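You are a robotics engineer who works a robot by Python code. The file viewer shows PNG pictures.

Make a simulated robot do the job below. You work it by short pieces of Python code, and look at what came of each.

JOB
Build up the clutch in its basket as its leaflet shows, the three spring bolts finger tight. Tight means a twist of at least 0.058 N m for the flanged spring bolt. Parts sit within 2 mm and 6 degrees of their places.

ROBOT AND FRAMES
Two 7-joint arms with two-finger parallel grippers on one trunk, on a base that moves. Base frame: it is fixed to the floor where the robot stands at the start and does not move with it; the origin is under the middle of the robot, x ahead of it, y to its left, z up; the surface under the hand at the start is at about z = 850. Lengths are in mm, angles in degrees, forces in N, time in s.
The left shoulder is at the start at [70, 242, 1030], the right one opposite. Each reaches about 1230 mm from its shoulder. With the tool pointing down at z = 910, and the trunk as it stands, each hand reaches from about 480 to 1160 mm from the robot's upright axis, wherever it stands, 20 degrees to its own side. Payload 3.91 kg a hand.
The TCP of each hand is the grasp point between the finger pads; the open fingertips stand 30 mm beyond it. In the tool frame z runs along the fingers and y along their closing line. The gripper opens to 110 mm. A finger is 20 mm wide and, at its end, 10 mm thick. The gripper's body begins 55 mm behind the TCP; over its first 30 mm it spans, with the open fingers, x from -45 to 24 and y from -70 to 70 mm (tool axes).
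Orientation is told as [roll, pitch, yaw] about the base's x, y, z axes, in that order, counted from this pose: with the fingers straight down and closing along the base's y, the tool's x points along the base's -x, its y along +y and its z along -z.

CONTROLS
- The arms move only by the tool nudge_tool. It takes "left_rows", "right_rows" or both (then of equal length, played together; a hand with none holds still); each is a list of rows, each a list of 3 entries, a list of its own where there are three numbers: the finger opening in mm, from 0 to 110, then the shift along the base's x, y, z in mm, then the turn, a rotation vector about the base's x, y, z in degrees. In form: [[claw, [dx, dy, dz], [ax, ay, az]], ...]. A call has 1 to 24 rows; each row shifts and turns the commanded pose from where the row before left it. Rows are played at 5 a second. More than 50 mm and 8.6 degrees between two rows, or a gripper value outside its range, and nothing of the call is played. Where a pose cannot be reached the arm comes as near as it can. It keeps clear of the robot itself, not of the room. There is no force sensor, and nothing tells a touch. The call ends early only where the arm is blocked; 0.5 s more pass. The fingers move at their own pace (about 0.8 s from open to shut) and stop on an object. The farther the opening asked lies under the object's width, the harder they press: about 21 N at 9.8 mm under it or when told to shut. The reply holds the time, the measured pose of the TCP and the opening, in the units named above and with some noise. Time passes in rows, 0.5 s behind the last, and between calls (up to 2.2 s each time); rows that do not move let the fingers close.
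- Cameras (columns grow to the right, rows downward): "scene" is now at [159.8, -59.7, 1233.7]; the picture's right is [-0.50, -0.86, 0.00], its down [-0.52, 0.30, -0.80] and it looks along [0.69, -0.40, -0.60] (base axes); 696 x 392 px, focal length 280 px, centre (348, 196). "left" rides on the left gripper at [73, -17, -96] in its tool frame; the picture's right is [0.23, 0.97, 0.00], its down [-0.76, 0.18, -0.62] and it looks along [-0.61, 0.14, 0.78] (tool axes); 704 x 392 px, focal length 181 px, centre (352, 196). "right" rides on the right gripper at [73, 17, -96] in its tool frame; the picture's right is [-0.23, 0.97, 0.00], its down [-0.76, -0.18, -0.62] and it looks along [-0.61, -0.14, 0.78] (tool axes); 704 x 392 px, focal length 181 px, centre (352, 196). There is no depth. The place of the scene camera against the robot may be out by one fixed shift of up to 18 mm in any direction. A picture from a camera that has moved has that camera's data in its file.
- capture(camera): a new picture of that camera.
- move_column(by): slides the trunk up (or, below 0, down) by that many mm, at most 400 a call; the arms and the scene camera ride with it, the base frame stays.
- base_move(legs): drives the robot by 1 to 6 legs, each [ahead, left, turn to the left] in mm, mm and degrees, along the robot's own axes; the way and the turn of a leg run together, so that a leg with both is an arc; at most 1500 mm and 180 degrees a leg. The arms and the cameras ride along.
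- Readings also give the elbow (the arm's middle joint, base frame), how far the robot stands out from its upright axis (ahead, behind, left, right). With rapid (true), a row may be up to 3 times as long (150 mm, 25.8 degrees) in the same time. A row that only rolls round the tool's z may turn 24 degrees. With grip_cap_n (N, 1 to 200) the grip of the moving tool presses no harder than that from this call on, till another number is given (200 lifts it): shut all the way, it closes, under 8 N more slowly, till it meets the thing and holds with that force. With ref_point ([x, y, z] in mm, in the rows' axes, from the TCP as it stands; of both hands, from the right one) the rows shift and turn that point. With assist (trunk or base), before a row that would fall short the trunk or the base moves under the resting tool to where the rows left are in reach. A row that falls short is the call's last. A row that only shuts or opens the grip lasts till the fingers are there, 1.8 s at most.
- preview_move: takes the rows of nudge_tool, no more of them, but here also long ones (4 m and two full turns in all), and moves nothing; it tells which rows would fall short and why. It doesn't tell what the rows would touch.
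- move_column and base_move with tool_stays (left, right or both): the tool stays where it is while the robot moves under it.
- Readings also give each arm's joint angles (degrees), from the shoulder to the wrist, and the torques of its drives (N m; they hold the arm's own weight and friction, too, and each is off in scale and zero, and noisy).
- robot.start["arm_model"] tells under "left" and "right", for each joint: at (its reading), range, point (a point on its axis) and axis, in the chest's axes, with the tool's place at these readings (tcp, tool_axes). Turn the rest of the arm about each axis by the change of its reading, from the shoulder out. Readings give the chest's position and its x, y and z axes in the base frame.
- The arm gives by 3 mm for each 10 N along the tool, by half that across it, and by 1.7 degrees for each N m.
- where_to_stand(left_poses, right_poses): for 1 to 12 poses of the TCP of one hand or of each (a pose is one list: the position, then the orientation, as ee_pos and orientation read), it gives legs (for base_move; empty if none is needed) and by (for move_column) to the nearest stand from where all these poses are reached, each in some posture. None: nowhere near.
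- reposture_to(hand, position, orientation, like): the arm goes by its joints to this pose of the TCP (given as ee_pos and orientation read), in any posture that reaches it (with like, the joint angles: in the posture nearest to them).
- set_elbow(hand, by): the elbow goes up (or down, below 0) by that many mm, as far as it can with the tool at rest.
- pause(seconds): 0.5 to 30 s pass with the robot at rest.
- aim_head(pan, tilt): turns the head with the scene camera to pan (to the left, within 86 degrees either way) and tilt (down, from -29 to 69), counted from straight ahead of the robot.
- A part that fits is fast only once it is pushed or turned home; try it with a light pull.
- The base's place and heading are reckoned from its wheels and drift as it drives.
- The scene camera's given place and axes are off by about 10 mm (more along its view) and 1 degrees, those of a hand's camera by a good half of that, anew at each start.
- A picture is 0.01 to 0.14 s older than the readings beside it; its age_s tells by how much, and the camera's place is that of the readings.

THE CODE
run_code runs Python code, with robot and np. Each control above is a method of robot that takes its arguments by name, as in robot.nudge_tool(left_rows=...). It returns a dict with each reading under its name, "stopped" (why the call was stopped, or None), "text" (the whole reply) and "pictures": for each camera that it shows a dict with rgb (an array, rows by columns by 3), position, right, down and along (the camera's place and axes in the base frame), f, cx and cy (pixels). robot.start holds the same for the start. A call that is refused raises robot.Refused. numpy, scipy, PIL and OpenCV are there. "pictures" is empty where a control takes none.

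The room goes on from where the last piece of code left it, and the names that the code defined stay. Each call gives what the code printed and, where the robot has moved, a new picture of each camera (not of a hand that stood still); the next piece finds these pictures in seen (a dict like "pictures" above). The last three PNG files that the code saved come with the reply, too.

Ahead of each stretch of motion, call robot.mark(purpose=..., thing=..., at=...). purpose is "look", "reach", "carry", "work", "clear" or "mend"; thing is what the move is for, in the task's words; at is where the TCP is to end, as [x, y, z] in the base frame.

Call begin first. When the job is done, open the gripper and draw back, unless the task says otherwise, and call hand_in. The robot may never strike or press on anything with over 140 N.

Request:
begin()

```text
The code runs in /workdir/runs/start0.
clock: 0.0
left_ee_pos: [879.6, 215.5, 1165.6]
left_orientation: [0.1, 0.2, 0.0]
left_width: 110.2
left_joint angles: [104.0, 33.7, -75.1, 76.0, -83.8, 114.2, -134.9]
left_joint torques: [51.52, -4.39, 16.75, -0.3, 0.33, 0.16, -0.64]
left_elbow: [524.6, 512.4, 1151.5]
right_ee_pos: [686.0, -557.9, 1145.6]
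right_orientation: [0.1, 0.0, -0.1]
right_width: 110.0
right_joint angles: [-16.5, 123.4, 24.4, 96.4, 122.0, -90.3, 18.5]
right_joint torques: [21.09, 49.19, 20.45, -9.83, -0.17, 0.48, 0.18]
right_elbow: [190.9, -684.8, 1317.2]
trunk travel left (down, up): [-475.0, 465.0]
robot x, y, heading: [1.4, 4.3, 0.1]
stands out: [947.0, 270.0, 604.0, 783.0]
chest position: [8.9, -1.8, 1030.0]
chest axes: [[1.0, 0.0, -0.0091], [0.0, 1.0, 0.002], [0.0091, -0.002, 1.0]]
head pan, tilt: [-30.1, 36.3]
at 0 s; pictures: scene, right, left
```

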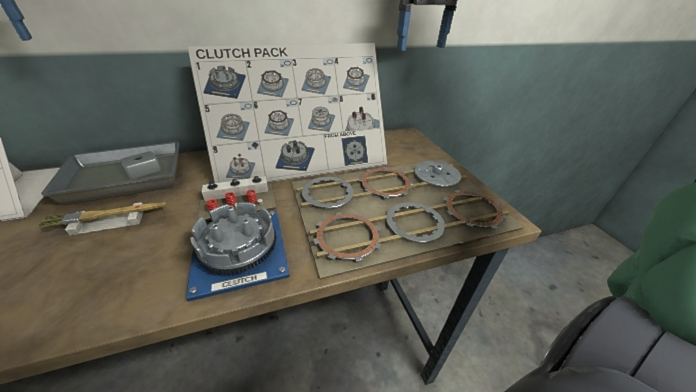

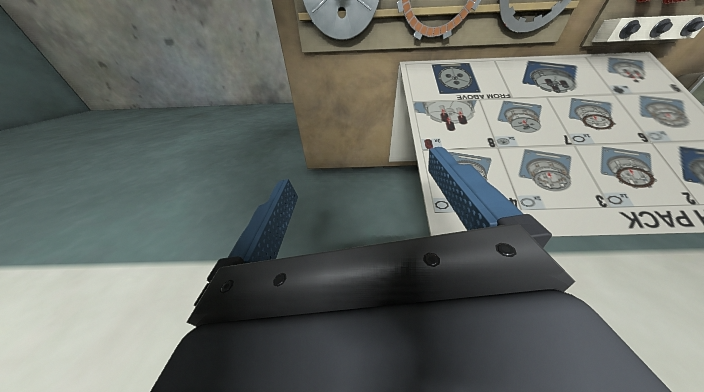

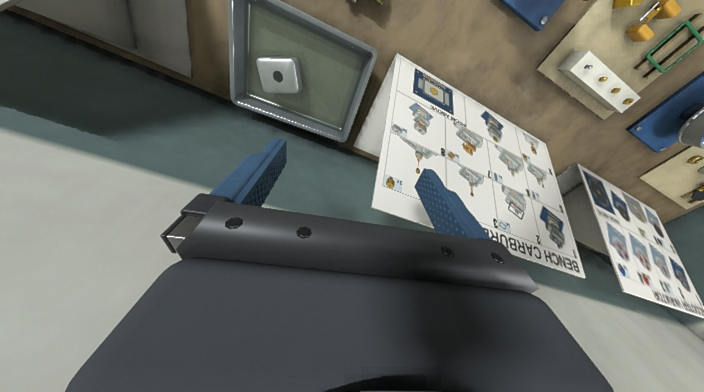

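```python
import numpy as np, cv2
from PIL import Image
s=robot.start
print(s.keys())
for k,v in s.items():
    if k not in('pictures','text'): print(k,v)
for c,p in s['pictures'].items():
    print(c,{k:(v if k!='rgb' else v.shape) for k,v in p.items()})
def crop(p,box,z,name):
    im=p['rgb'] if isinstance(p,dict) else p
    x0,y0,x1,y1=box
    c=cv2.resize(im[y0:y1,x0:x1],None,fx=z,fy=z,interpolation=cv2.INTER_CUBIC)
    Image.fromarray(c).save(name)
P=s['pictures']
crop(P['scene'],(180,35,400,200),6,'a.png')
crop(P['scene'],(170,150,530,310),4,'b.png')
crop(P['right']['rgb'][::-1,::-1].copy(),(0,145,320,392),4,'c.png')
```

```text
dict_keys(['stopped', 'text', 'clock', 'left_ee_pos', 'left_orientation', 'left_width', 'left_joint angles', 'left_joint torques', 'left_elbow', 'right_ee_pos', 'right_orientation', 'right_width', 'right_joint angles', 'right_joint torques', 'right_elbow', 'trunk travel left (down, up)', 'robot x, y, heading', 'stands out', 'chest position', 'chest axes', 'head pan, tilt', 'pictures', 'arm_model'])
stopped None
clock 0.0
left_ee_pos [879.6, 215.5, 1165.6]
left_orientation [0.1, 0.2, 0.0]
left_width 110.2
left_joint angles [104.0, 33.7, -75.1, 76.0, -83.8, 114.2, -134.9]
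left_joint torques [51.52, -4.39, 16.75, -0.3, 0.33, 0.16, -0.64]
left_elbow [524.6, 512.4, 1151.5]
right_ee_pos [686.0, -557.9, 1145.6]
right_orientation [0.1, 0.0, -0.1]
right_width 110.0
right_joint angles [-16.5, 123.4, 24.4, 96.4, 122.0, -90.3, 18.5]
right_joint torques [21.09, 49.19, 20.45, -9.83, -0.17, 0.48, 0.18]
right_elbow [190.9, -684.8, 1317.2]
trunk travel left (down, up) [-475.0, 465.0]
robot x, y, heading [1.4, 4.3, 0.1]
stands out [947.0, 270.0, 604.0, 783.0]
chest position [8.9, -1.8, 1030.0]
chest axes [[1.0, 0.0, -0.0091], [0.0, 1.0, 0.002], [0.0091, -0.002, 1.0]]
head pan, tilt [-30.1, 36.3]
arm_model {'left': {'at': [103.96, 33.7, -75.12, 76.02, -83.82, 114.21, -134.86], 'range': [[-66.0, 170.0], [-23.0, 147.0], [-147.0, 147.0], [2.0, 144.0], [-164.0, 164.0], [-115.0, 115.0], [-172.0, 172.0]], 'point': [[60.6, 157.9, 1.0], [60.6, 244.6, 0.8], [191.3, 334.6, 34.4], [513.2, 515.0, 127.0], [639.7, 439.1, 198.5], [855.7, 220.0, 342.0], [856.6, 219.9, 287.0]], 'axis': [[0.0, -1.0, 0.002], [-0.25, 0.0019, 0.9682], [-0.8056, -0.5552, -0.2069], [0.3795, -0.2154, -0.8998], [-0.6362, 0.6454, -0.4228], [0.7087, 0.7054, 0.0104], [-0.0172, 0.0026, 0.9998]], 'slides': [False, False, False, False, False, False, False], 'tcp': [859.0, 219.6, 152.1], 'tool_axes': [[-0.9999, -0.0001, -0.0172], [0.0, 1.0, -0.0026], [0.0172, -0.0026, -0.9998]]}, 'right': {'at': [-16.5, 123.4, 24.37, 96.38, 121.97, -90.28, 18.54], 'range': [[-66.0, 170.0], [-23.0, 147.0], [-147.0, 147.0], [2.0, 144.0], [-164.0, 164.0], [-115.0, 115.0], [-172.0, 172.0]], 'point': [[60.6, -153.8, 1.6], [60.6, -240.4, 1.8], [85.2, -375.7, 87.9], [178.6, -682.9, 291.8], [339.6, -661.9, 315.0], [661.3, -553.7, 321.9], [662.3, -553.9, 267.0]], 'axis': [[0.0, -1.0, 0.002], [-0.9613, 0.0006, 0.2754], [0.1516, -0.8338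, 0.5308], [-0.1873, 0.5031, 0.8437], [0.9477, 0.3185, 0.0204], [0.3184, -0.9479, 0.0084], [0.0174, -0.003, -0.9998]], 'slides': [False, False, False, False, False, False, False], 'tcp': [664.6, -554.3, 132.0], 'tool_axes': [[-0.9998, -0.0005, -0.0174], [-0.0005, 1.0, -0.003], [0.0174, -0.003, -0.9998]]}}
scene {'position': array([ 159.8,  -59.7, 1233.7]), 'right': array([-0.5019, -0.8649,  0.0028]), 'down': array([-0.5198,  0.299 , -0.8002]), 'along': array([ 0.6913, -0.4031, -0.5997]), 'f': 280.0, 'cx': 348.0, 'cy': 196.0, 'age_s': 0.035, 'rgb': (392, 696, 3)}
right {'position': array([ 614.3, -542. , 1241.2]), 'right': array([0.2276, 0.9738, 0.0019]), 'down': array([ 0.7614, -0.1792,  0.623 ]), 'along': array([ 0.6069, -0.1404, -0.7822]), 'f': 180.6, 'cx': 352.0, 'cy': 196.0, 'age_s': 0.048, 'rgb': (392, 704, 3)}
left {'position': array([ 806.3,  196.4, 1260.6]), 'right': array([-0.2274,  0.9738,  0.0018]), 'down': array([0.7611, 0.1765, 0.6241]), 'along': array([ 0.6075,  0.1434, -0.7813]), 'f': 180.6, 'cx': 352.0, 'cy': 196.0, 'age_s': 0.047, 'rgb': (392, 704, 3)}
at 0 s; pictures: a.png, b.png, c.png
```

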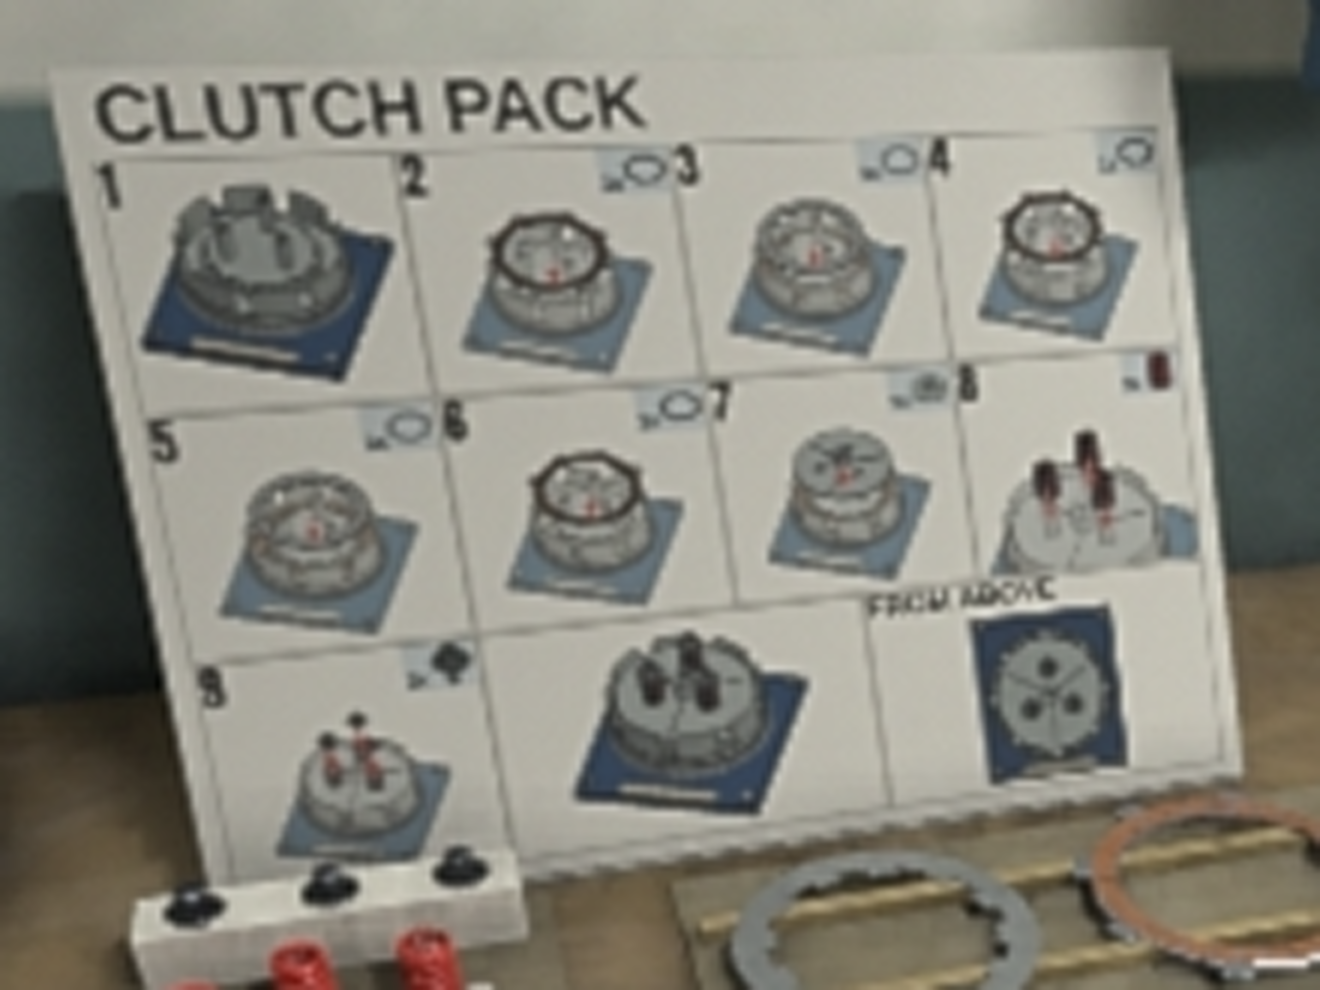

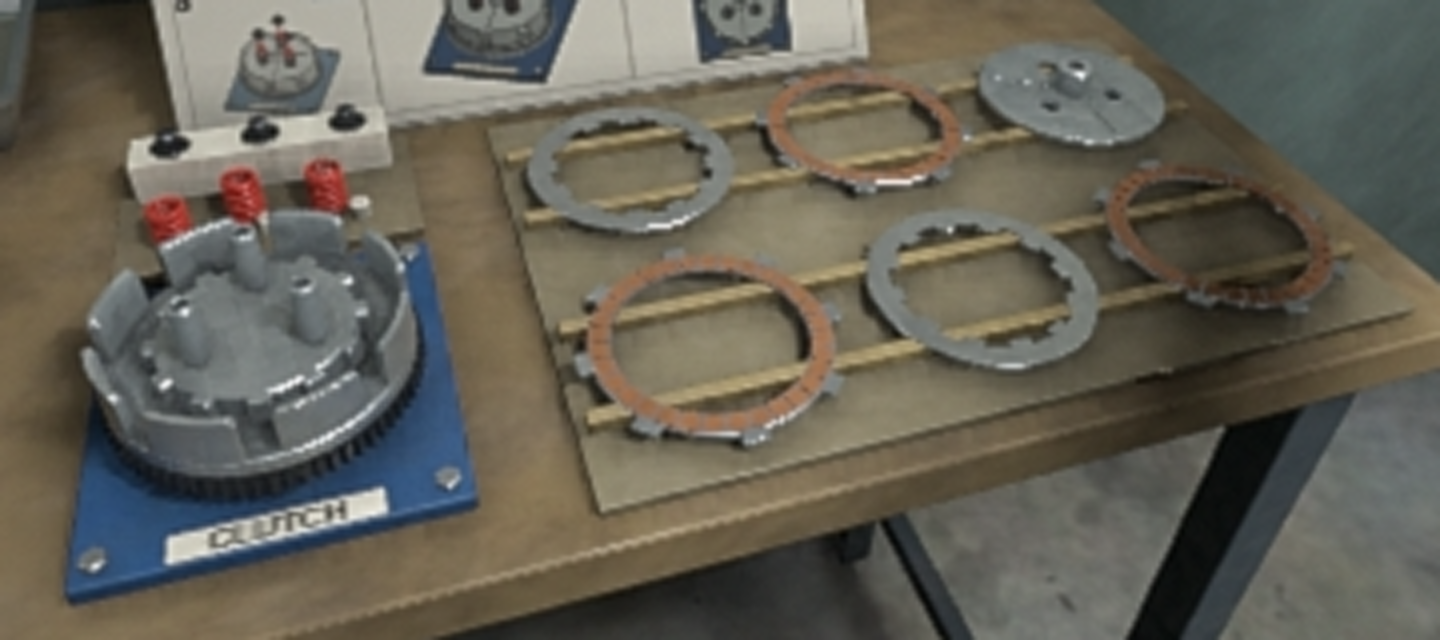

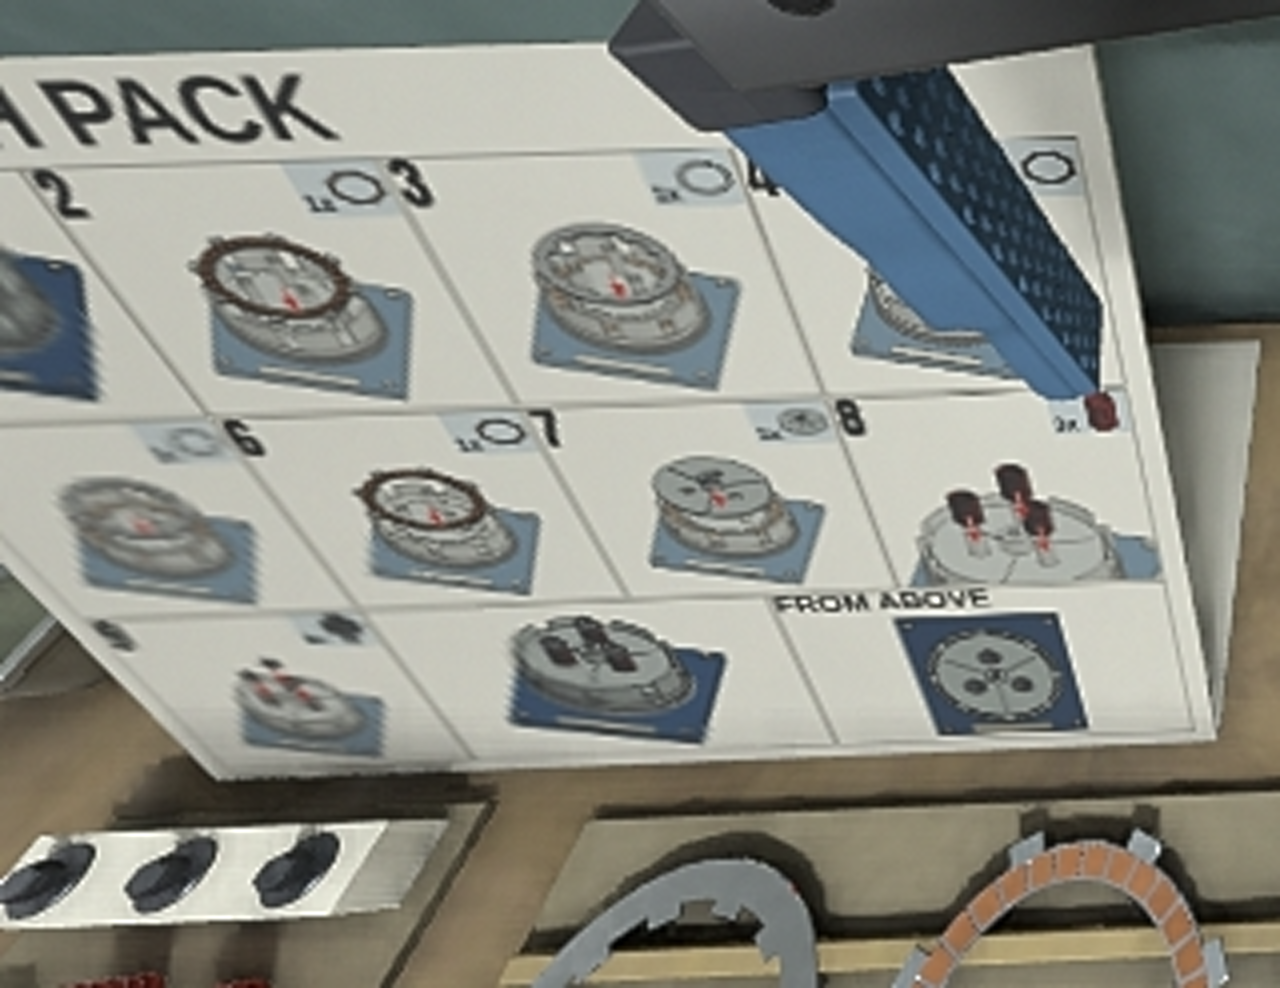

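```python
from scipy.spatial.transform import Rotation as Rot
def ray(p,u,v):
    d=p['along']+p['right']*(u-p['cx'])/p['f']+p['down']*(v-p['cy'])/p['f']
    return d/np.linalg.norm(d)
def hit(p,u,v,z):
    d=ray(p,u,v); return p['position']+d*(z-p['position'][2])/d[2]
def proj(p,X):
    X=np.asarray(X,float)-p['position']
    w=X@p['along']
    return np.stack([p['cx']+p['f']*(X@p['right'])/w,p['cy']+p['f']*(X@p['down'])/w],-1)
def ortho(p,xr,yr,z,s,name=None,grid=50):
    # top view: up = +x, left = +y ; s px per mm
    xs=np.arange(xr[1],xr[0],-1/s); ys=np.arange(yr[1],yr[0],-1/s)
    X,Y=np.meshgrid(xs,ys,indexing='ij')
    uv=proj(p,np.stack([X,Y,np.full_like(X,z)],-1)).astype(np.float32)
    im=cv2.remap(p['rgb'],uv[...,0],uv[...,1],cv2.INTER_CUBIC)
    im=np.clip(im,0,255).astype(np.uint8)
    if grid:
        for x in np.arange(np.ceil(xr[0]/grid)*grid,xr[1],grid):
            r=int((xr[1]-x)*s); cv2.line(im,(0,r),(12,r),(255,255,0),1); cv2.putText(im,str(int(x)),(14,r+4),0,0.45,(255,255,0),1)
        for y in np.arange(np.ceil(yr[0]/grid)*grid,yr[1],grid):
            c=int((yr[1]-y)*s); cv2.line(im,(c,0),(c,12),(255,255,0),1); cv2.putText(im,str(int(y)),(c-18,26),0,0.45,(255,255,0),1)
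    if name: Image.fromarray(im).save(name)
    return im
def avgcap(cam,n=6):
    ps=[robot.capture(camera=cam)['pictures'][cam] for i in range(n)]
    p=dict(ps[-1]); p['rgb']=np.clip(np.mean([q['rgb'].astype(np.float32) for q in ps],0)+.5,0,255).astype(np.uint8)
    for k in('position','right','down','along'): p[k]=np.mean([q[k] for q in ps],0)
    p['all']=ps
    return p
r=robot.capture(camera='scene'); print(r['text'])
S0=avgcap('scene'); R0=avgcap('right')
print([q['position'] for q in S0['all']],[q['position'] for q in R0['all']])
ortho(S0,(300,800),(-750,50),862,1.7,'a.png')
ortho(R0,(400,800),(-750,-100),862,2,'b.png')
crop(S0,(180,170,300,310),9,'c.png')
```

```text
taken
[array([ 159.8,  -59.7, 1233.7]), array([ 159.8,  -59.7, 1233.7]), array([ 159.8,  -59.7, 1233.7]), array([ 159.8,  -59.7, 1233.7]), array([ 159.8,  -59.7, 1233.7]), array([ 159.8,  -59.7, 1233.7])] [array([ 614.3, -542. , 1241.2]), array([ 614.3, -542. , 1241.2]), array([ 614.3, -542. , 1241.2]), array([ 614.3, -542. , 1241.2]), array([ 614.3, -542. , 1241.2]), array([ 614.3, -542. , 1241.2])]
at 0 s; pictures: a.png, b.png, c.png
```

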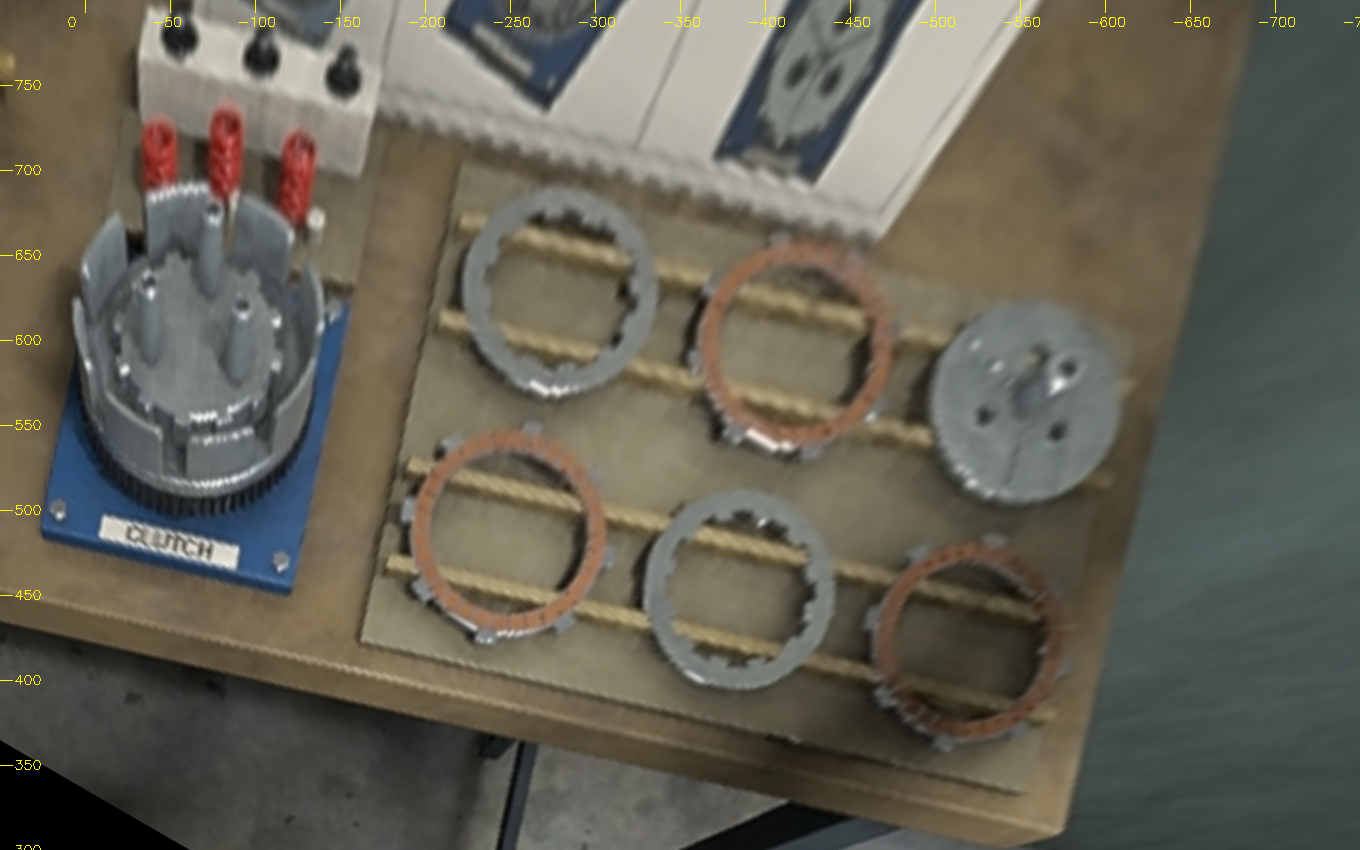

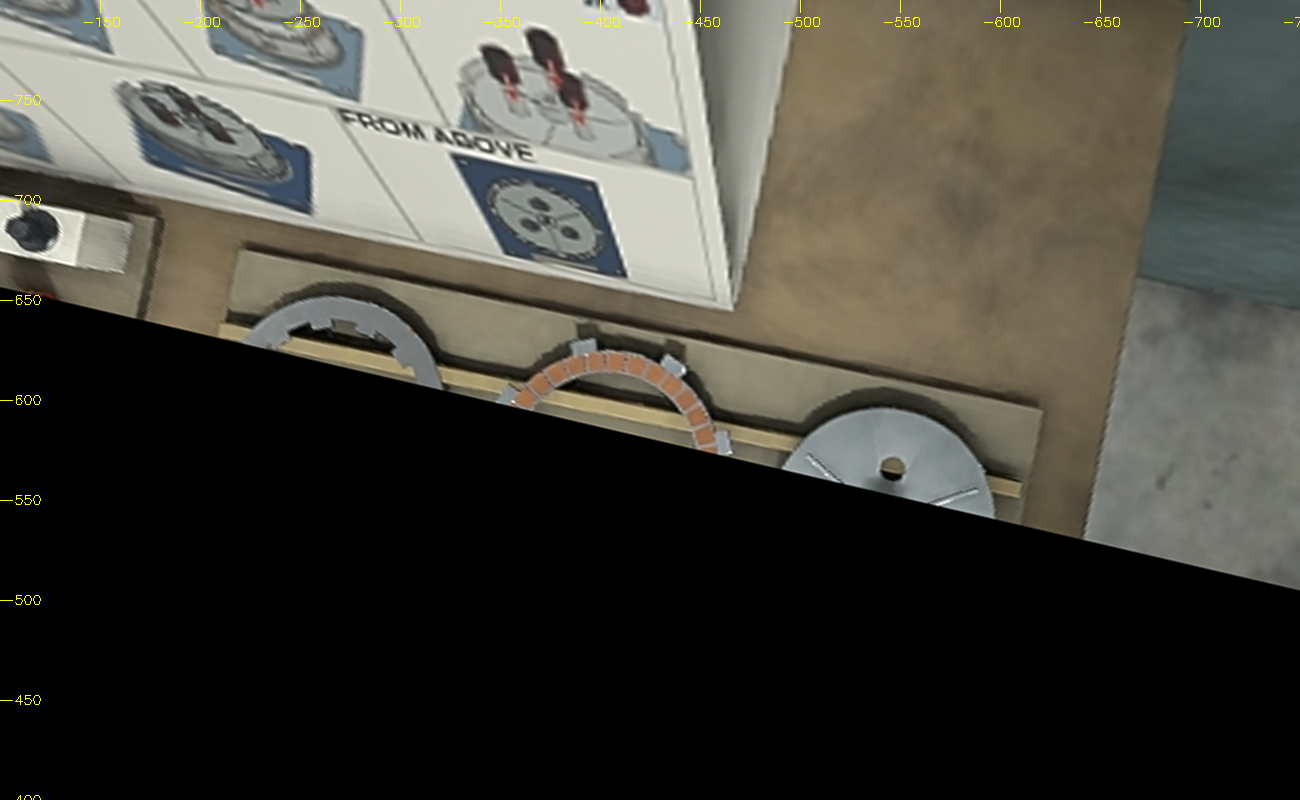

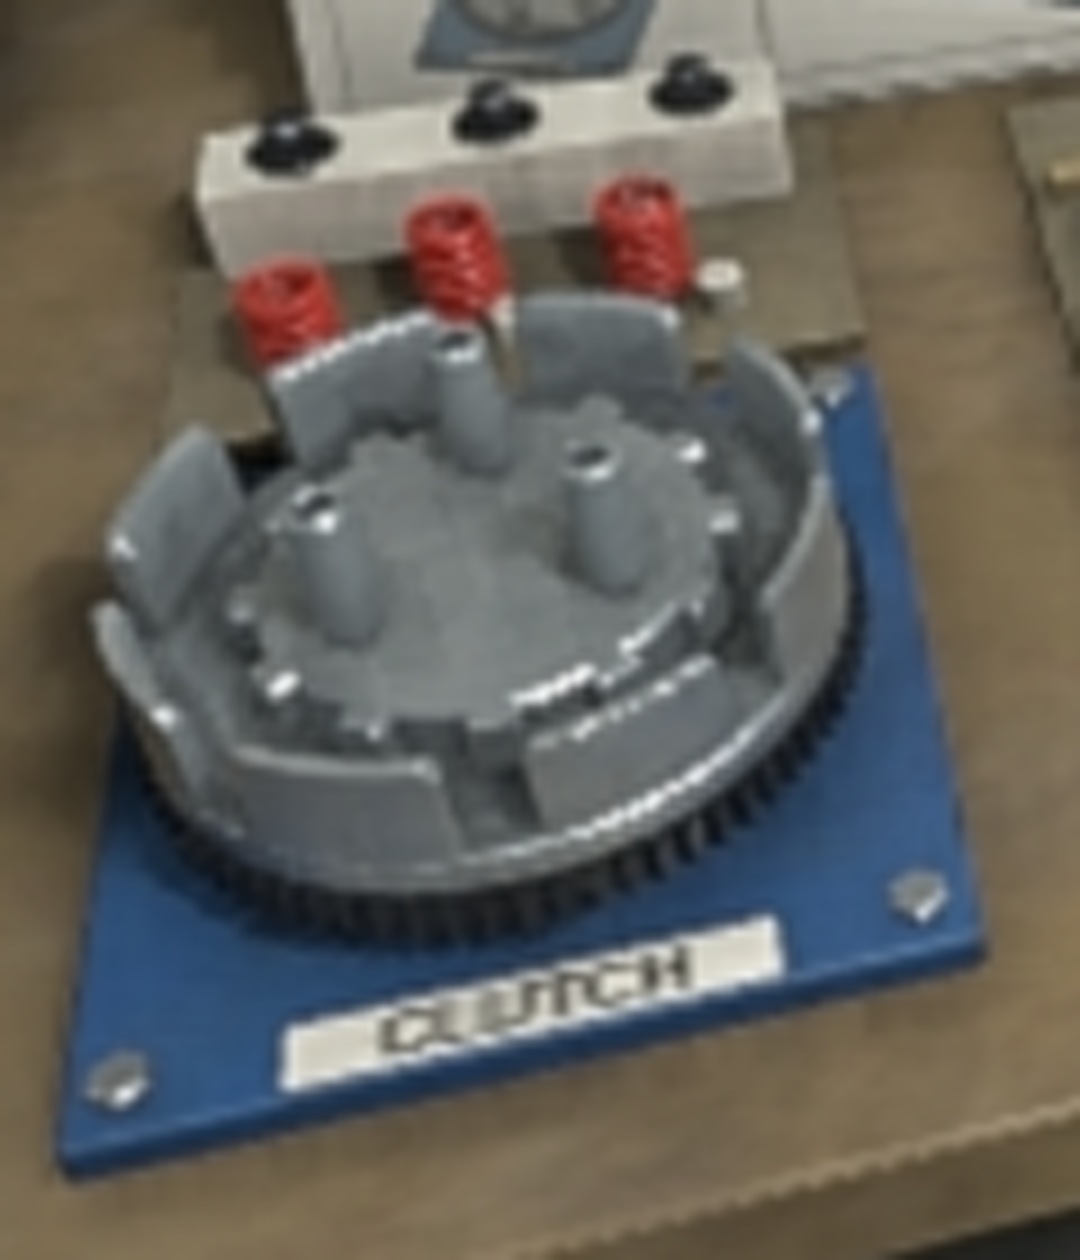

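```python
import pickle
R_DOWN=np.array([[-1,0,0],[0,1,0],[0,0,-1.]])
def Rof(o): return Rot.from_euler('xyz',o,degrees=True).as_matrix()@R_DOWN
def Oof(R): return Rot.from_matrix(R@R_DOWN.T).as_euler('xyz',degrees=True)
CMD={'pos':np.array(s['right_ee_pos'],float),'R':Rof(s['right_orientation']),'w':110.}
LOG=[]; SH={}
def show(r):
    print('t',r['clock'],'stop',r['stopped'],'pos',r['right_ee_pos'],'ori',r['right_orientation'],'w',r['right_width'],'| cmd',CMD['pos'].round(1),Oof(CMD['R']).round(1),CMD['w'])
    print('   q',r['right_joint angles'],'tq',r['right_joint torques'],'elb',r['right_elbow'],'chest',r['chest position'])
def mkrows(way,v=45.,wv=8.,ease=True,start=None):
    """way: list of (pos, ori, width or None). smooth rows through the waypoints"""
    st=start or CMD
    Ps=[st['pos']]+[np.array(w[0],float) for w in way]
    Rs=[st['R']]+[Rof(w[1]) for w in way]
    Ws=[st['w']]
    for w in way: Ws.append(Ws[-1] if w[2] is None else w[2])
    rv=[Rot.from_matrix(Rs[i+1]@Rs[i].T).as_rotvec(degrees=True) for i in range(len(way))]
    L=[]
    for i,w in enumerate(way):
        vv=w[3] if len(w)>3 else v
        L.append(max(np.linalg.norm(Ps[i+1]-Ps[i])/vv,np.linalg.norm(rv[i])/wv,1e-3))
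    T=np.concatenate([[0],np.cumsum(L)])
    n=int(np.ceil(T[-1]+(1.0 if ease and T[-1]>2 else 0)-1e-6)); n=max(n,1)
    wt=np.ones(n)
    if ease and n>3: wt[0]=wt[-1]=0.5
    ts=np.cumsum(wt)/wt.sum()*T[-1]
    rows=[];p0=Ps[0];R0_=Rs[0]
    for t in ts:
        i=min(np.searchsorted(T,t-1e-9)-1,len(way)-1); i=max(i,0); a=min((t-T[i])/L[i],1)
        p=Ps[i]+a*(Ps[i+1]-Ps[i]); R=Rot.from_rotvec(rv[i]*a,degrees=True).as_matrix()@Rs[i]
        w=Ws[i]+a*(Ws[i+1]-Ws[i])
        rows.append([float(round(w,2)),[float(x) for x in (p-p0)],[float(x) for x in Rot.from_matrix(R@R0_.T).as_rotvec(degrees=True)]])
        p0=p;R0_=R
    return rows
LAST=s
def play(rows,**kw):
    global LAST
    for i in range(0,len(rows),24):
        ch=rows[i:i+24]
        r=robot.nudge_tool(right_rows=ch,**kw)
        for w,d,a in ch:
            CMD['pos']=CMD['pos']+np.array(d); CMD['R']=Rot.from_rotvec(a,degrees=True).as_matrix()@CMD['R']; CMD['w']=w
        LAST=r; LOG.append({k:v for k,v in r.items() if k!='pictures'})
        show(r)
        if r['stopped']: print(r['text']); break
    return r
def go(*way,v=45.,wv=8.,ease=True,**kw): return play(mkrows(list(way),v,wv,ease),**kw)
def prev(*way):
    r=robot.preview_move(right_rows=mkrows(list(way))); print(r['text'])
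def snap(name,n=5,cams=('right','scene')):
    d={'r':{k:v for k,v in LAST.items() if k!='pictures'},'cmd':{k:np.copy(v) for k,v in CMD.items()}}
    for c in cams:
        d[c]=avgcap(c,n); d[c].pop('all')
    SH[name]=d; pickle.dump(SH,open('SH.pkl','wb')); return d
snap('s0')
prev(([500,-430,1060],[0,0,0],80),([470,-245,1000],[0,0,0],60))
robot.mark(purpose='reach',thing='first friction plate',at=[470,-245,1000])
r=go(([500,-430,1060],[0,0,0],110))
print(r['text'])
d=snap('s1')
crop(d['right']['rgb'][::-1,::-1].copy(),(100,130,604,392),3,'a.png')
ortho(d['right'],(330,760),(-650,50),870,2,'b.png')
```

```text
every row is in reach
t 2.6 stop None pos [497.7, -429.9, 1061.1] ori [0.1, 0.1, -0.1] w 110.0 | cmd [ 500. -430. 1060.] [-0.  0. -0.] 110.0
   q [2.3, 112.3, 16.1, 129.7, 118.5, -88.9, 42.2] tq [12.81, 49.03, 17.67, -8.94, -0.03, 0.23, 0.11] elb [93.3, -742.9, 1247.2] chest [8.2, -3.1, 1029.9]
clock: 2.6
left_ee_pos: [879.2, 215.3, 1165.3]
left_orientation: [0.1, 0.2, 0.0]
left_width: 110.2
left_joint angles: [103.9, 33.6, -75.2, 75.9, -83.9, 114.2, -134.9]
left_joint torques: [50.42, -4.92, 14.76, -1.47, 0.19, 0.11, -0.62]
left_elbow: [523.3, 512.1, 1151.9]
right_ee_pos: [497.7, -429.9, 1061.1]
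right_orientation: [0.1, 0.1, -0.1]
right_width: 110.0
right_joint angles: [2.3, 112.3, 16.1, 129.7, 118.5, -88.9, 42.2]
right_joint torques: [12.81, 49.03, 17.67, -8.94, -0.03, 0.23, 0.11]
right_elbow: [93.3, -742.9, 1247.2]
right joints allow a turn about the tool's z of: [150.0, -220.0]
trunk travel left (down, up): [-475.0, 465.0]
robot x, y, heading: [1.4, 4.3, 0.1]
stands out: [947.0, 270.0, 604.0, 840.0]
chest position: [8.2, -3.1, 1029.9]
chest axes: [[1.0, 0.0, -0.008], [0.0001, 1.0, 0.0018], [0.008, -0.0019, 1.0]]
head pan, tilt: [-30.1, 36.3]
at 3 s; pictures: scene, right, a.png, b.png
```

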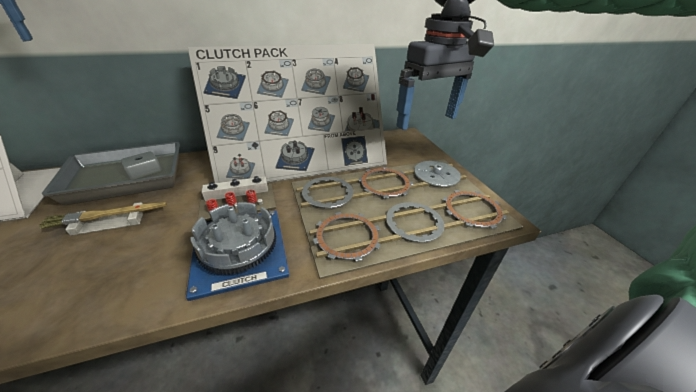

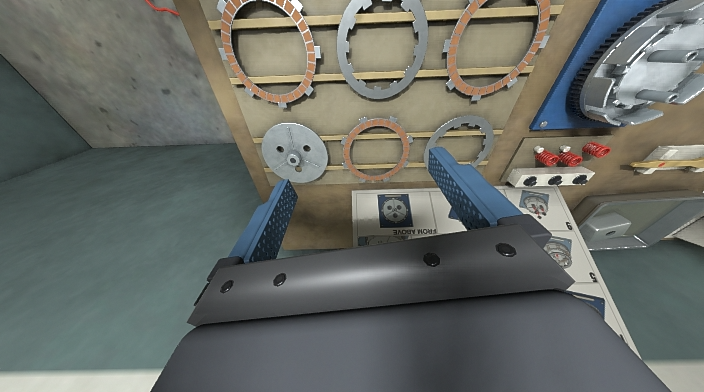

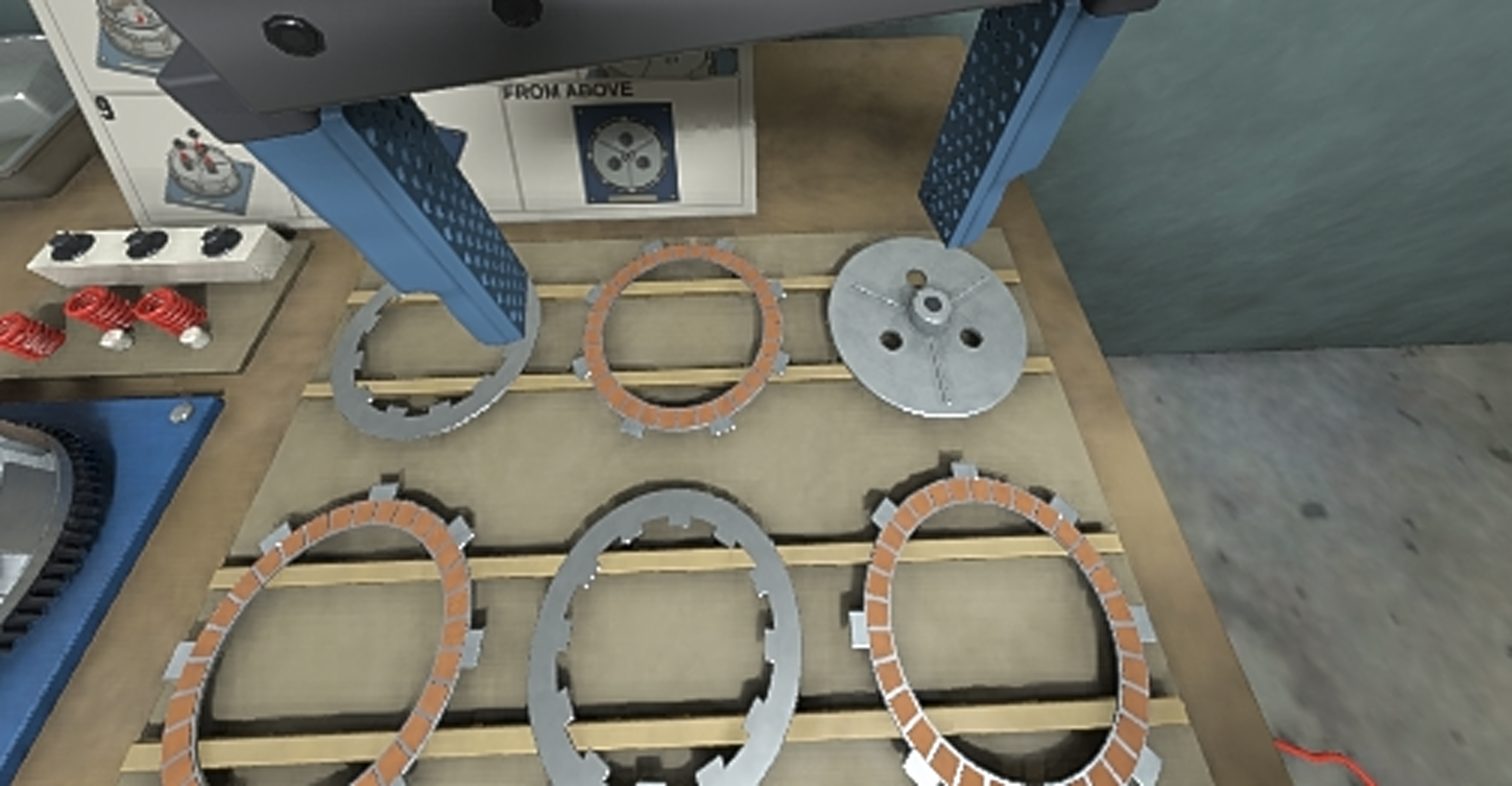

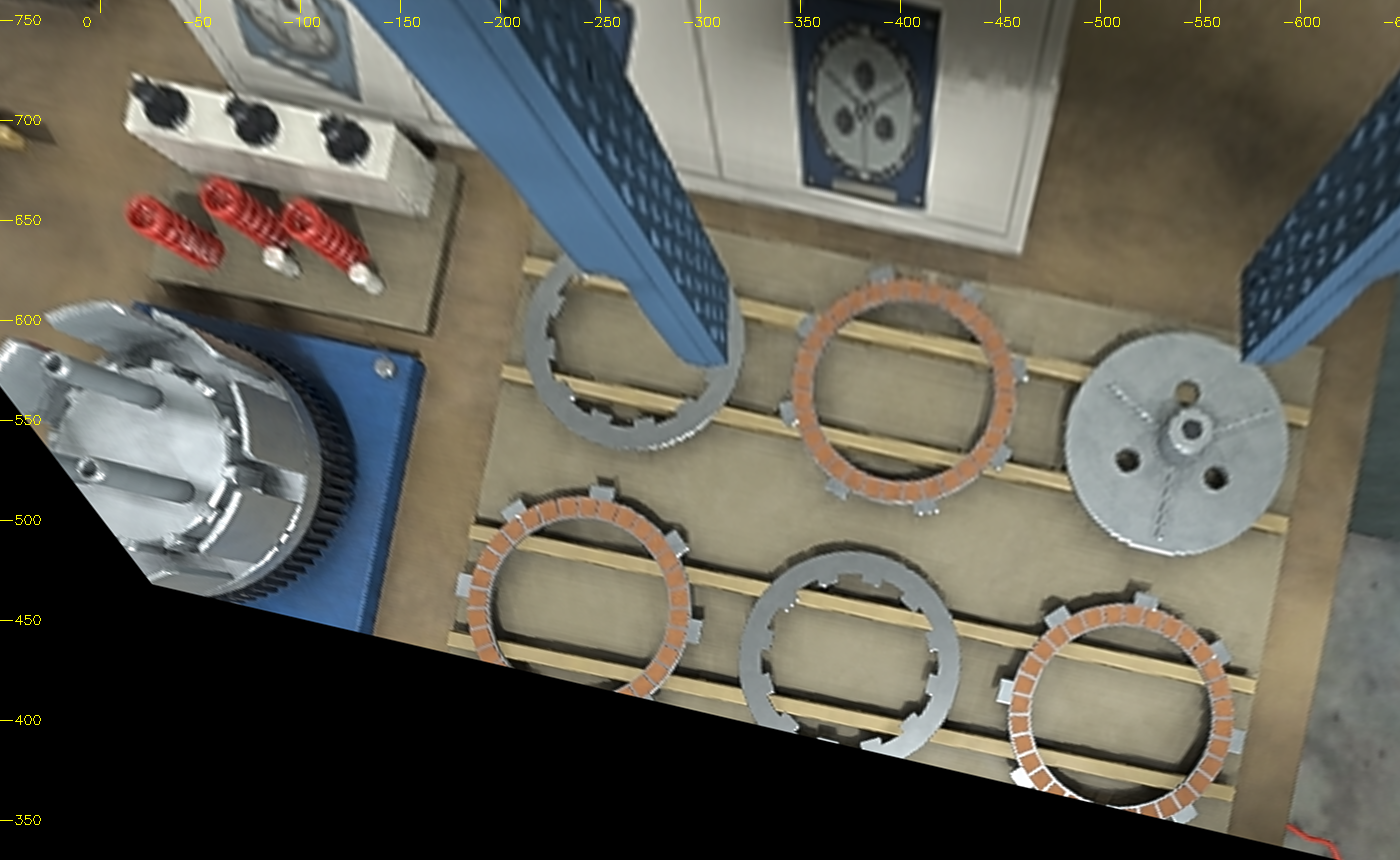

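```python
robot.mark(purpose='reach',thing='first friction plate',at=[460,-235,985])
prev(([460,-235,985],[0,0,0],60))
r=go(([460,-235,985],[0,0,0],60))
d=snap('s2')
crop(d['right']['rgb'][::-1,::-1].copy(),(0,130,504,392),3,'a.png')
ortho(d['right'],(350,720),(-480,50),870,2.6,'b.png')
for k,d in SH.items():
    p=d['right']; R=Rof(d['r']['right_orientation']); t=np.array(d['r']['right_ee_pos'])
    print(k,(R.T@(p['position']-t)).round(2),(R.T@p['right']).round(4),(R.T@p['along']).round(4))
```

```text
every row is in reach
t 4.8 stop None pos [458.4, -231.6, 986.2] ori [-0.2, -0.1, 0.0] w 60.3 | cmd [ 460. -235.  985.] [ 0.  0. -0.] 60.0
   q [-17.4, 133.4, 31.5, 142.4, 122.3, -62.9, 63.5] tq [16.52, 29.57, 13.97, -9.62, -0.17, 0.27, 0.31] elb [217.1, -618.6, 1391.8] chest [9.3, -0.6, 1030.8]
s0 [ 71.73  15.94 -95.57] [-2.259e-01  9.742e-01 -2.000e-04] [-0.6071 -0.1407  0.782 ]
s1 [ 73.2   18.64 -96.24] [-0.2251  0.9744 -0.0014] [-0.6086 -0.1395  0.7811]
s2 [ 72.83  15.76 -96.48] [-2.267e-01  9.739e-01 -5.000e-04] [-0.6084 -0.1413  0.781 ]
at 5 s; pictures: scene, right, a.png, b.png
```

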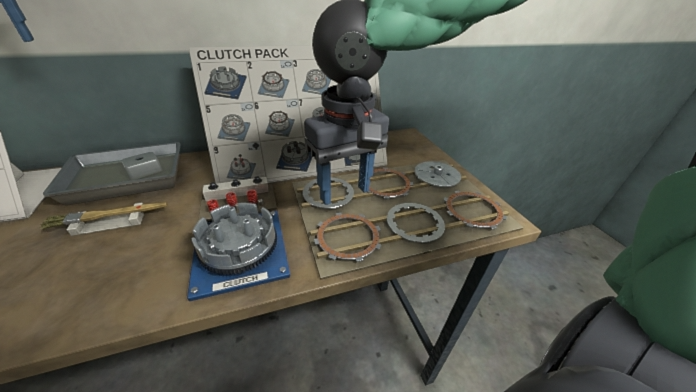

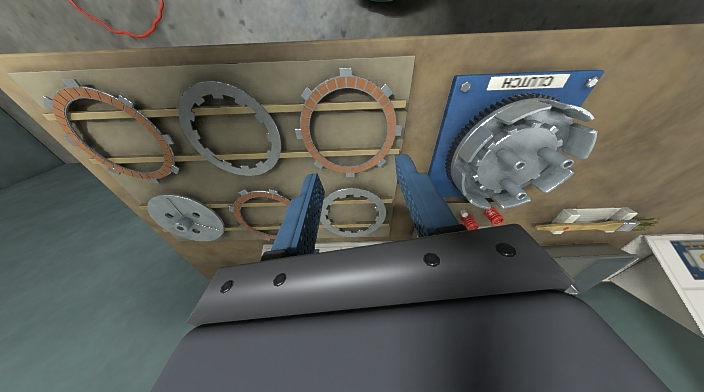

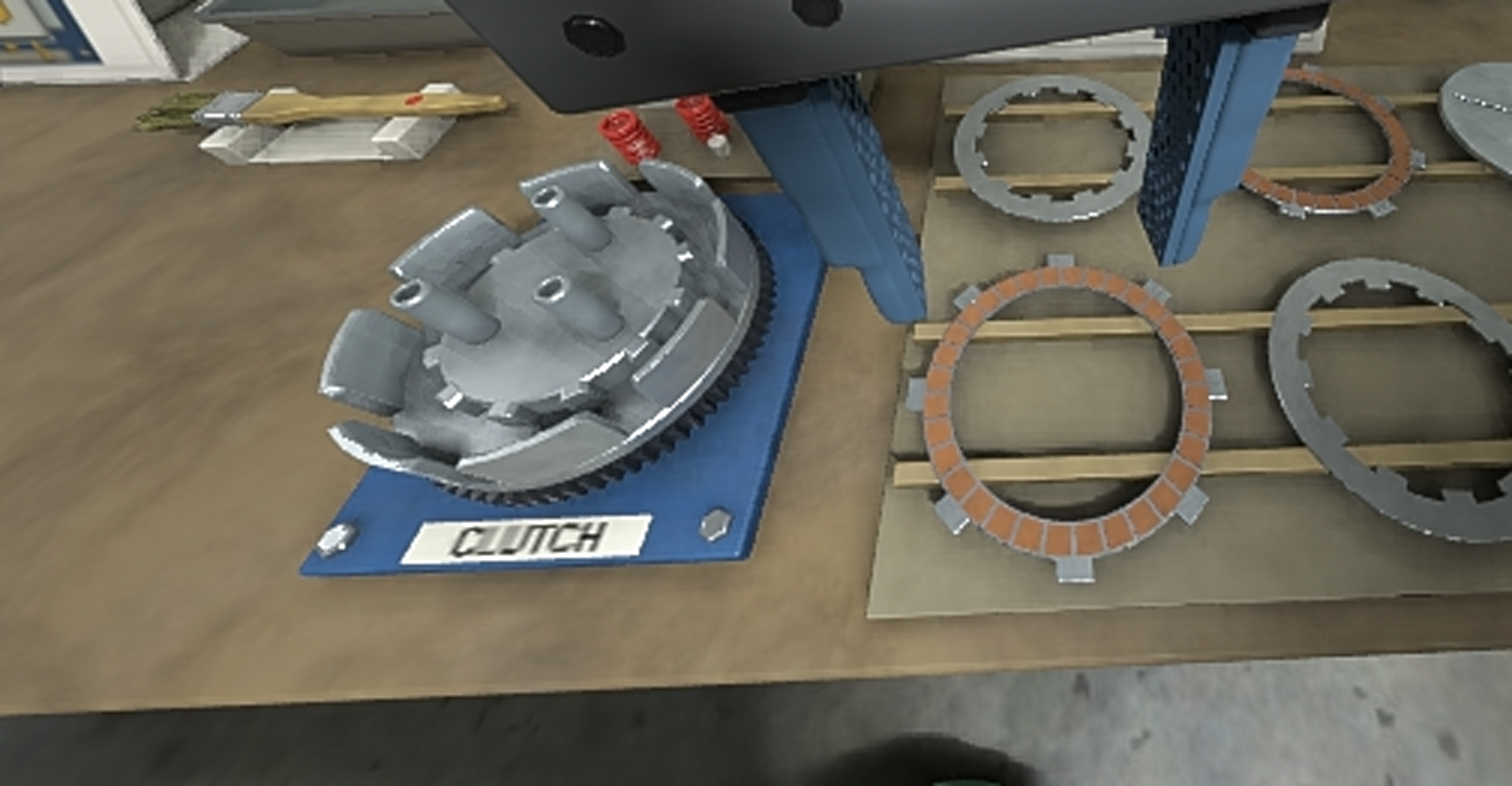

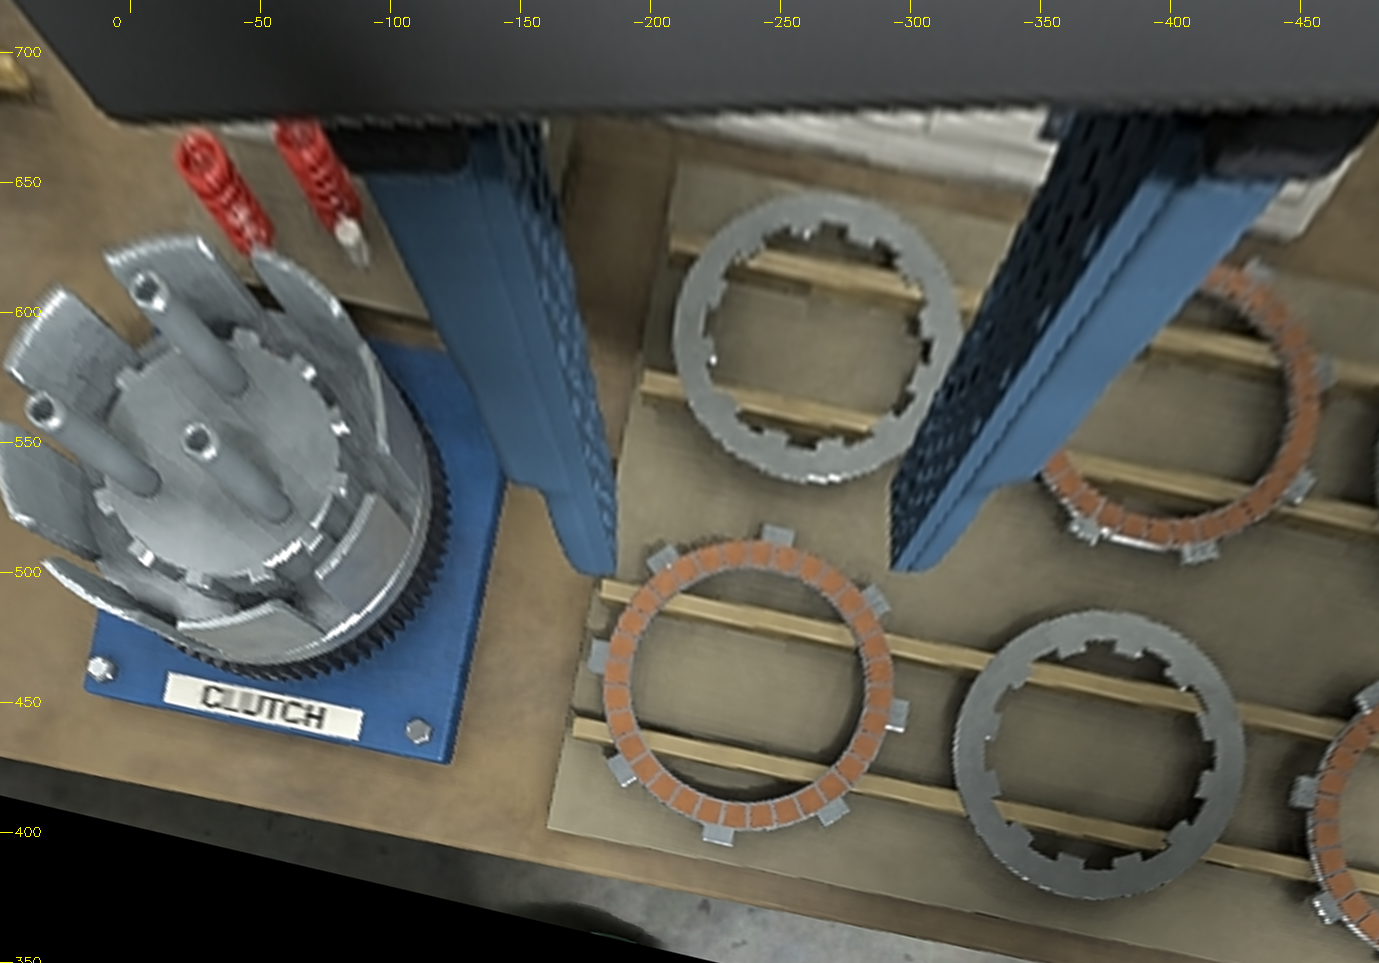

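```python
p=LAST['pictures']['right']; print({k:v for k,v in p.items() if k!='rgb'})
p=SH['s2']['right']; print({k:v for k,v in p.items() if k!='rgb'})
r=robot.capture(camera='right'); print(r.keys()); print({k:v for k,v in r['pictures']['right'].items() if k!='rgb'})
def zoom(im,box,z,name=None,pts=None,step=10,lines=None,gam=1.0):
    im=im['rgb'] if isinstance(im,dict) else im
    x0,y0,x1,y1=box
    c=cv2.resize(im[y0:y1,x0:x1],None,fx=z,fy=z,interpolation=cv2.INTER_CUBIC)
    if gam!=1: c=(255*(c/255.)**gam).astype(np.uint8)
    c=np.ascontiguousarray(c)
    T=lambda u,v:((u-x0+.5)*z-.5,(v-y0+.5)*z-.5)
    for x in range((x0//step+1)*step,x1,step):
        a=int(T(x,0)[0]); cv2.line(c,(a,0),(a,8),(255,255,0),1); cv2.putText(c,str(x),(a-12,20),0,0.4,(255,255,0),1)
    for y in range((y0//step+1)*step,y1,step):
        a=int(T(0,y)[1]); cv2.line(c,(0,a),(8,a),(255,255,0),1); cv2.putText(c,str(y),(10,a+4),0,0.4,(255,255,0),1)
    if pts is not None:
        for u,v in pts:
            a,b=T(u,v); cv2.circle(c,(int(a*16),int(b*16)),32,(255,0,255),-1,cv2.LINE_AA,4)
    if lines is not None:
        for L in lines:
            q=np.array([T(u,v) for u,v in L]); cv2.polylines(c,[(q*16).astype(np.int32)],False,(0,255,0),1,cv2.LINE_AA,4)
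    if name: Image.fromarray(c).save(name)
    return c
CT0={'position':np.array([73.,17,-96]),'right':np.array([-.2263,.974,0]),'along':np.array([-.608,-.141,.7813]),'f':180.6,'cx':351.5,'cy':195.5}
CT0['down']=np.cross(CT0['along'],CT0['right'])
def fl(w):
    L=[]
    for sg in(1,-1):
        y=sg*w/2;y2=sg*(w/2+10)
        L.append([[10,y,-40],[10,y,30],[-10,y,30],[-10,y,-40]]); L.append([[10,y,30],[10,y2,30],[10,y2,10]])
    return L
zoom(SH['s2']['right'],(265,140,465,270),7,'a.png',lines=[proj(CT0,l) for l in fl(60.3)],gam=.7)
zoom(SH['s0']['right'],(200,135,560,275),4,'b.png',lines=[proj(CT0,l) for l in fl(110)],gam=.7)
zoom(SH['s2']['right'],(440,80,610,220),8,'c.png')
```

```text
Traceback (most recent call last):
  File "code5", line 2, in <module>
    p=LAST['pictures']['right']; print({k:v for k,v in p.items() if k!='rgb'})
      ~~~~~~~~~~~~~~~~^^^^^^^^^
KeyError: 'right'
at 5 s; pictures: none, as the robot has not moved
```

```python
print(LAST['pictures'].keys(), seen.keys())
if 'right' in seen: p=seen['right']; print({k:v for k,v in p.items() if k!='rgb'})
p=SH['s2']['right']; print({k:v for k,v in p.items() if k!='rgb'})
r=robot.capture(camera='right'); print(r.keys()); print({k:v for k,v in r['pictures']['right'].items() if k!='rgb'})
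def zoom(im,box,z,name=None,pts=None,step=10,lines=None,gam=1.0):
    im=im['rgb'] if isinstance(im,dict) else im
    x0,y0,x1,y1=box
    c=cv2.resize(im[y0:y1,x0:x1],None,fx=z,fy=z,interpolation=cv2.INTER_CUBIC)
    if gam!=1: c=(255*(c/255.)**gam).astype(np.uint8)
    c=np.ascontiguousarray(c)
    T=lambda u,v:((u-x0+.5)*z-.5,(v-y0+.5)*z-.5)
    for x in range((x0//step+1)*step,x1,step):
        a=int(T(x,0)[0]); cv2.line(c,(a,0),(a,8),(255,255,0),1); cv2.putText(c,str(x),(a-12,20),0,0.4,(255,255,0),1)
    for y in range((y0//step+1)*step,y1,step):
        a=int(T(0,y)[1]); cv2.line(c,(0,a),(8,a),(255,255,0),1); cv2.putText(c,str(y),(10,a+4),0,0.4,(255,255,0),1)
    if pts is not None:
        for u,v in pts:
            a,b=T(u,v); cv2.circle(c,(int(a*16),int(b*16)),32,(255,0,255),-1,cv2.LINE_AA,4)
    if lines is not None:
        for L in lines:
            q=np.array([T(u,v) for u,v in L]); cv2.polylines(c,[(q*16).astype(np.int32)],False,(0,255,0),1,cv2.LINE_AA,4)
    if name: Image.fromarray(c).save(name)
    return c
CT0={'position':np.array([73.,17,-96]),'right':np.array([-.2263,.974,0]),'along':np.array([-.608,-.141,.7813]),'f':180.6,'cx':351.5,'cy':195.5}
CT0['down']=np.cross(CT0['along'],CT0['right'])
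def fl(w):
    L=[]
    for sg in(1,-1):
        y=sg*w/2;y2=sg*(w/2+10)
        L.append([[10,y,-40],[10,y,30],[-10,y,30],[-10,y,-40]]); L.append([[10,y,30],[10,y2,30],[10,y2,10]])
    return L
zoom(SH['s2']['right'],(265,140,465,270),7,'a.png',lines=[proj(CT0,l) for l in fl(60.3)],gam=.7)
zoom(SH['s0']['right'],(200,135,560,275),4,'b.png',lines=[proj(CT0,l) for l in fl(110)],gam=.7)
zoom(SH['s2']['right'],(440,80,610,220),8,'c.png')
```

```text
dict_keys([]) dict_keys(['scene', 'right', 'left'])
{'position': array([ 385.4, -215.5, 1082.5]), 'right': array([ 0.2267,  0.9739, -0.0025]), 'down': array([ 0.7595, -0.1752,  0.6265]), 'along': array([ 0.6098, -0.144 , -0.7794]), 'f': 180.6, 'cx': 352.0, 'cy': 196.0, 'age_s': 0.044}
{'position': array([ 385.4, -215.5, 1082.5]), 'right': array([ 0.2267,  0.9739, -0.0025]), 'down': array([ 0.7595, -0.1752,  0.6265]), 'along': array([ 0.6098, -0.144 , -0.7794]), 'f': 180.6, 'cx': 352.0, 'cy': 196.0, 'age_s': 0.044}
dict_keys(['stopped', 'text', 'taken', 'pictures'])
{'position': array([ 385.4, -215.5, 1082.5]), 'right': array([ 0.2267,  0.9739, -0.0025]), 'down': array([ 0.7595, -0.1752,  0.6265]), 'along': array([ 0.6098, -0.144 , -0.7794]), 'f': 180.6, 'cx': 352.0, 'cy': 196.0, 'age_s': 0.044}
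at 5 s; pictures: a.png, b.png, c.png
```

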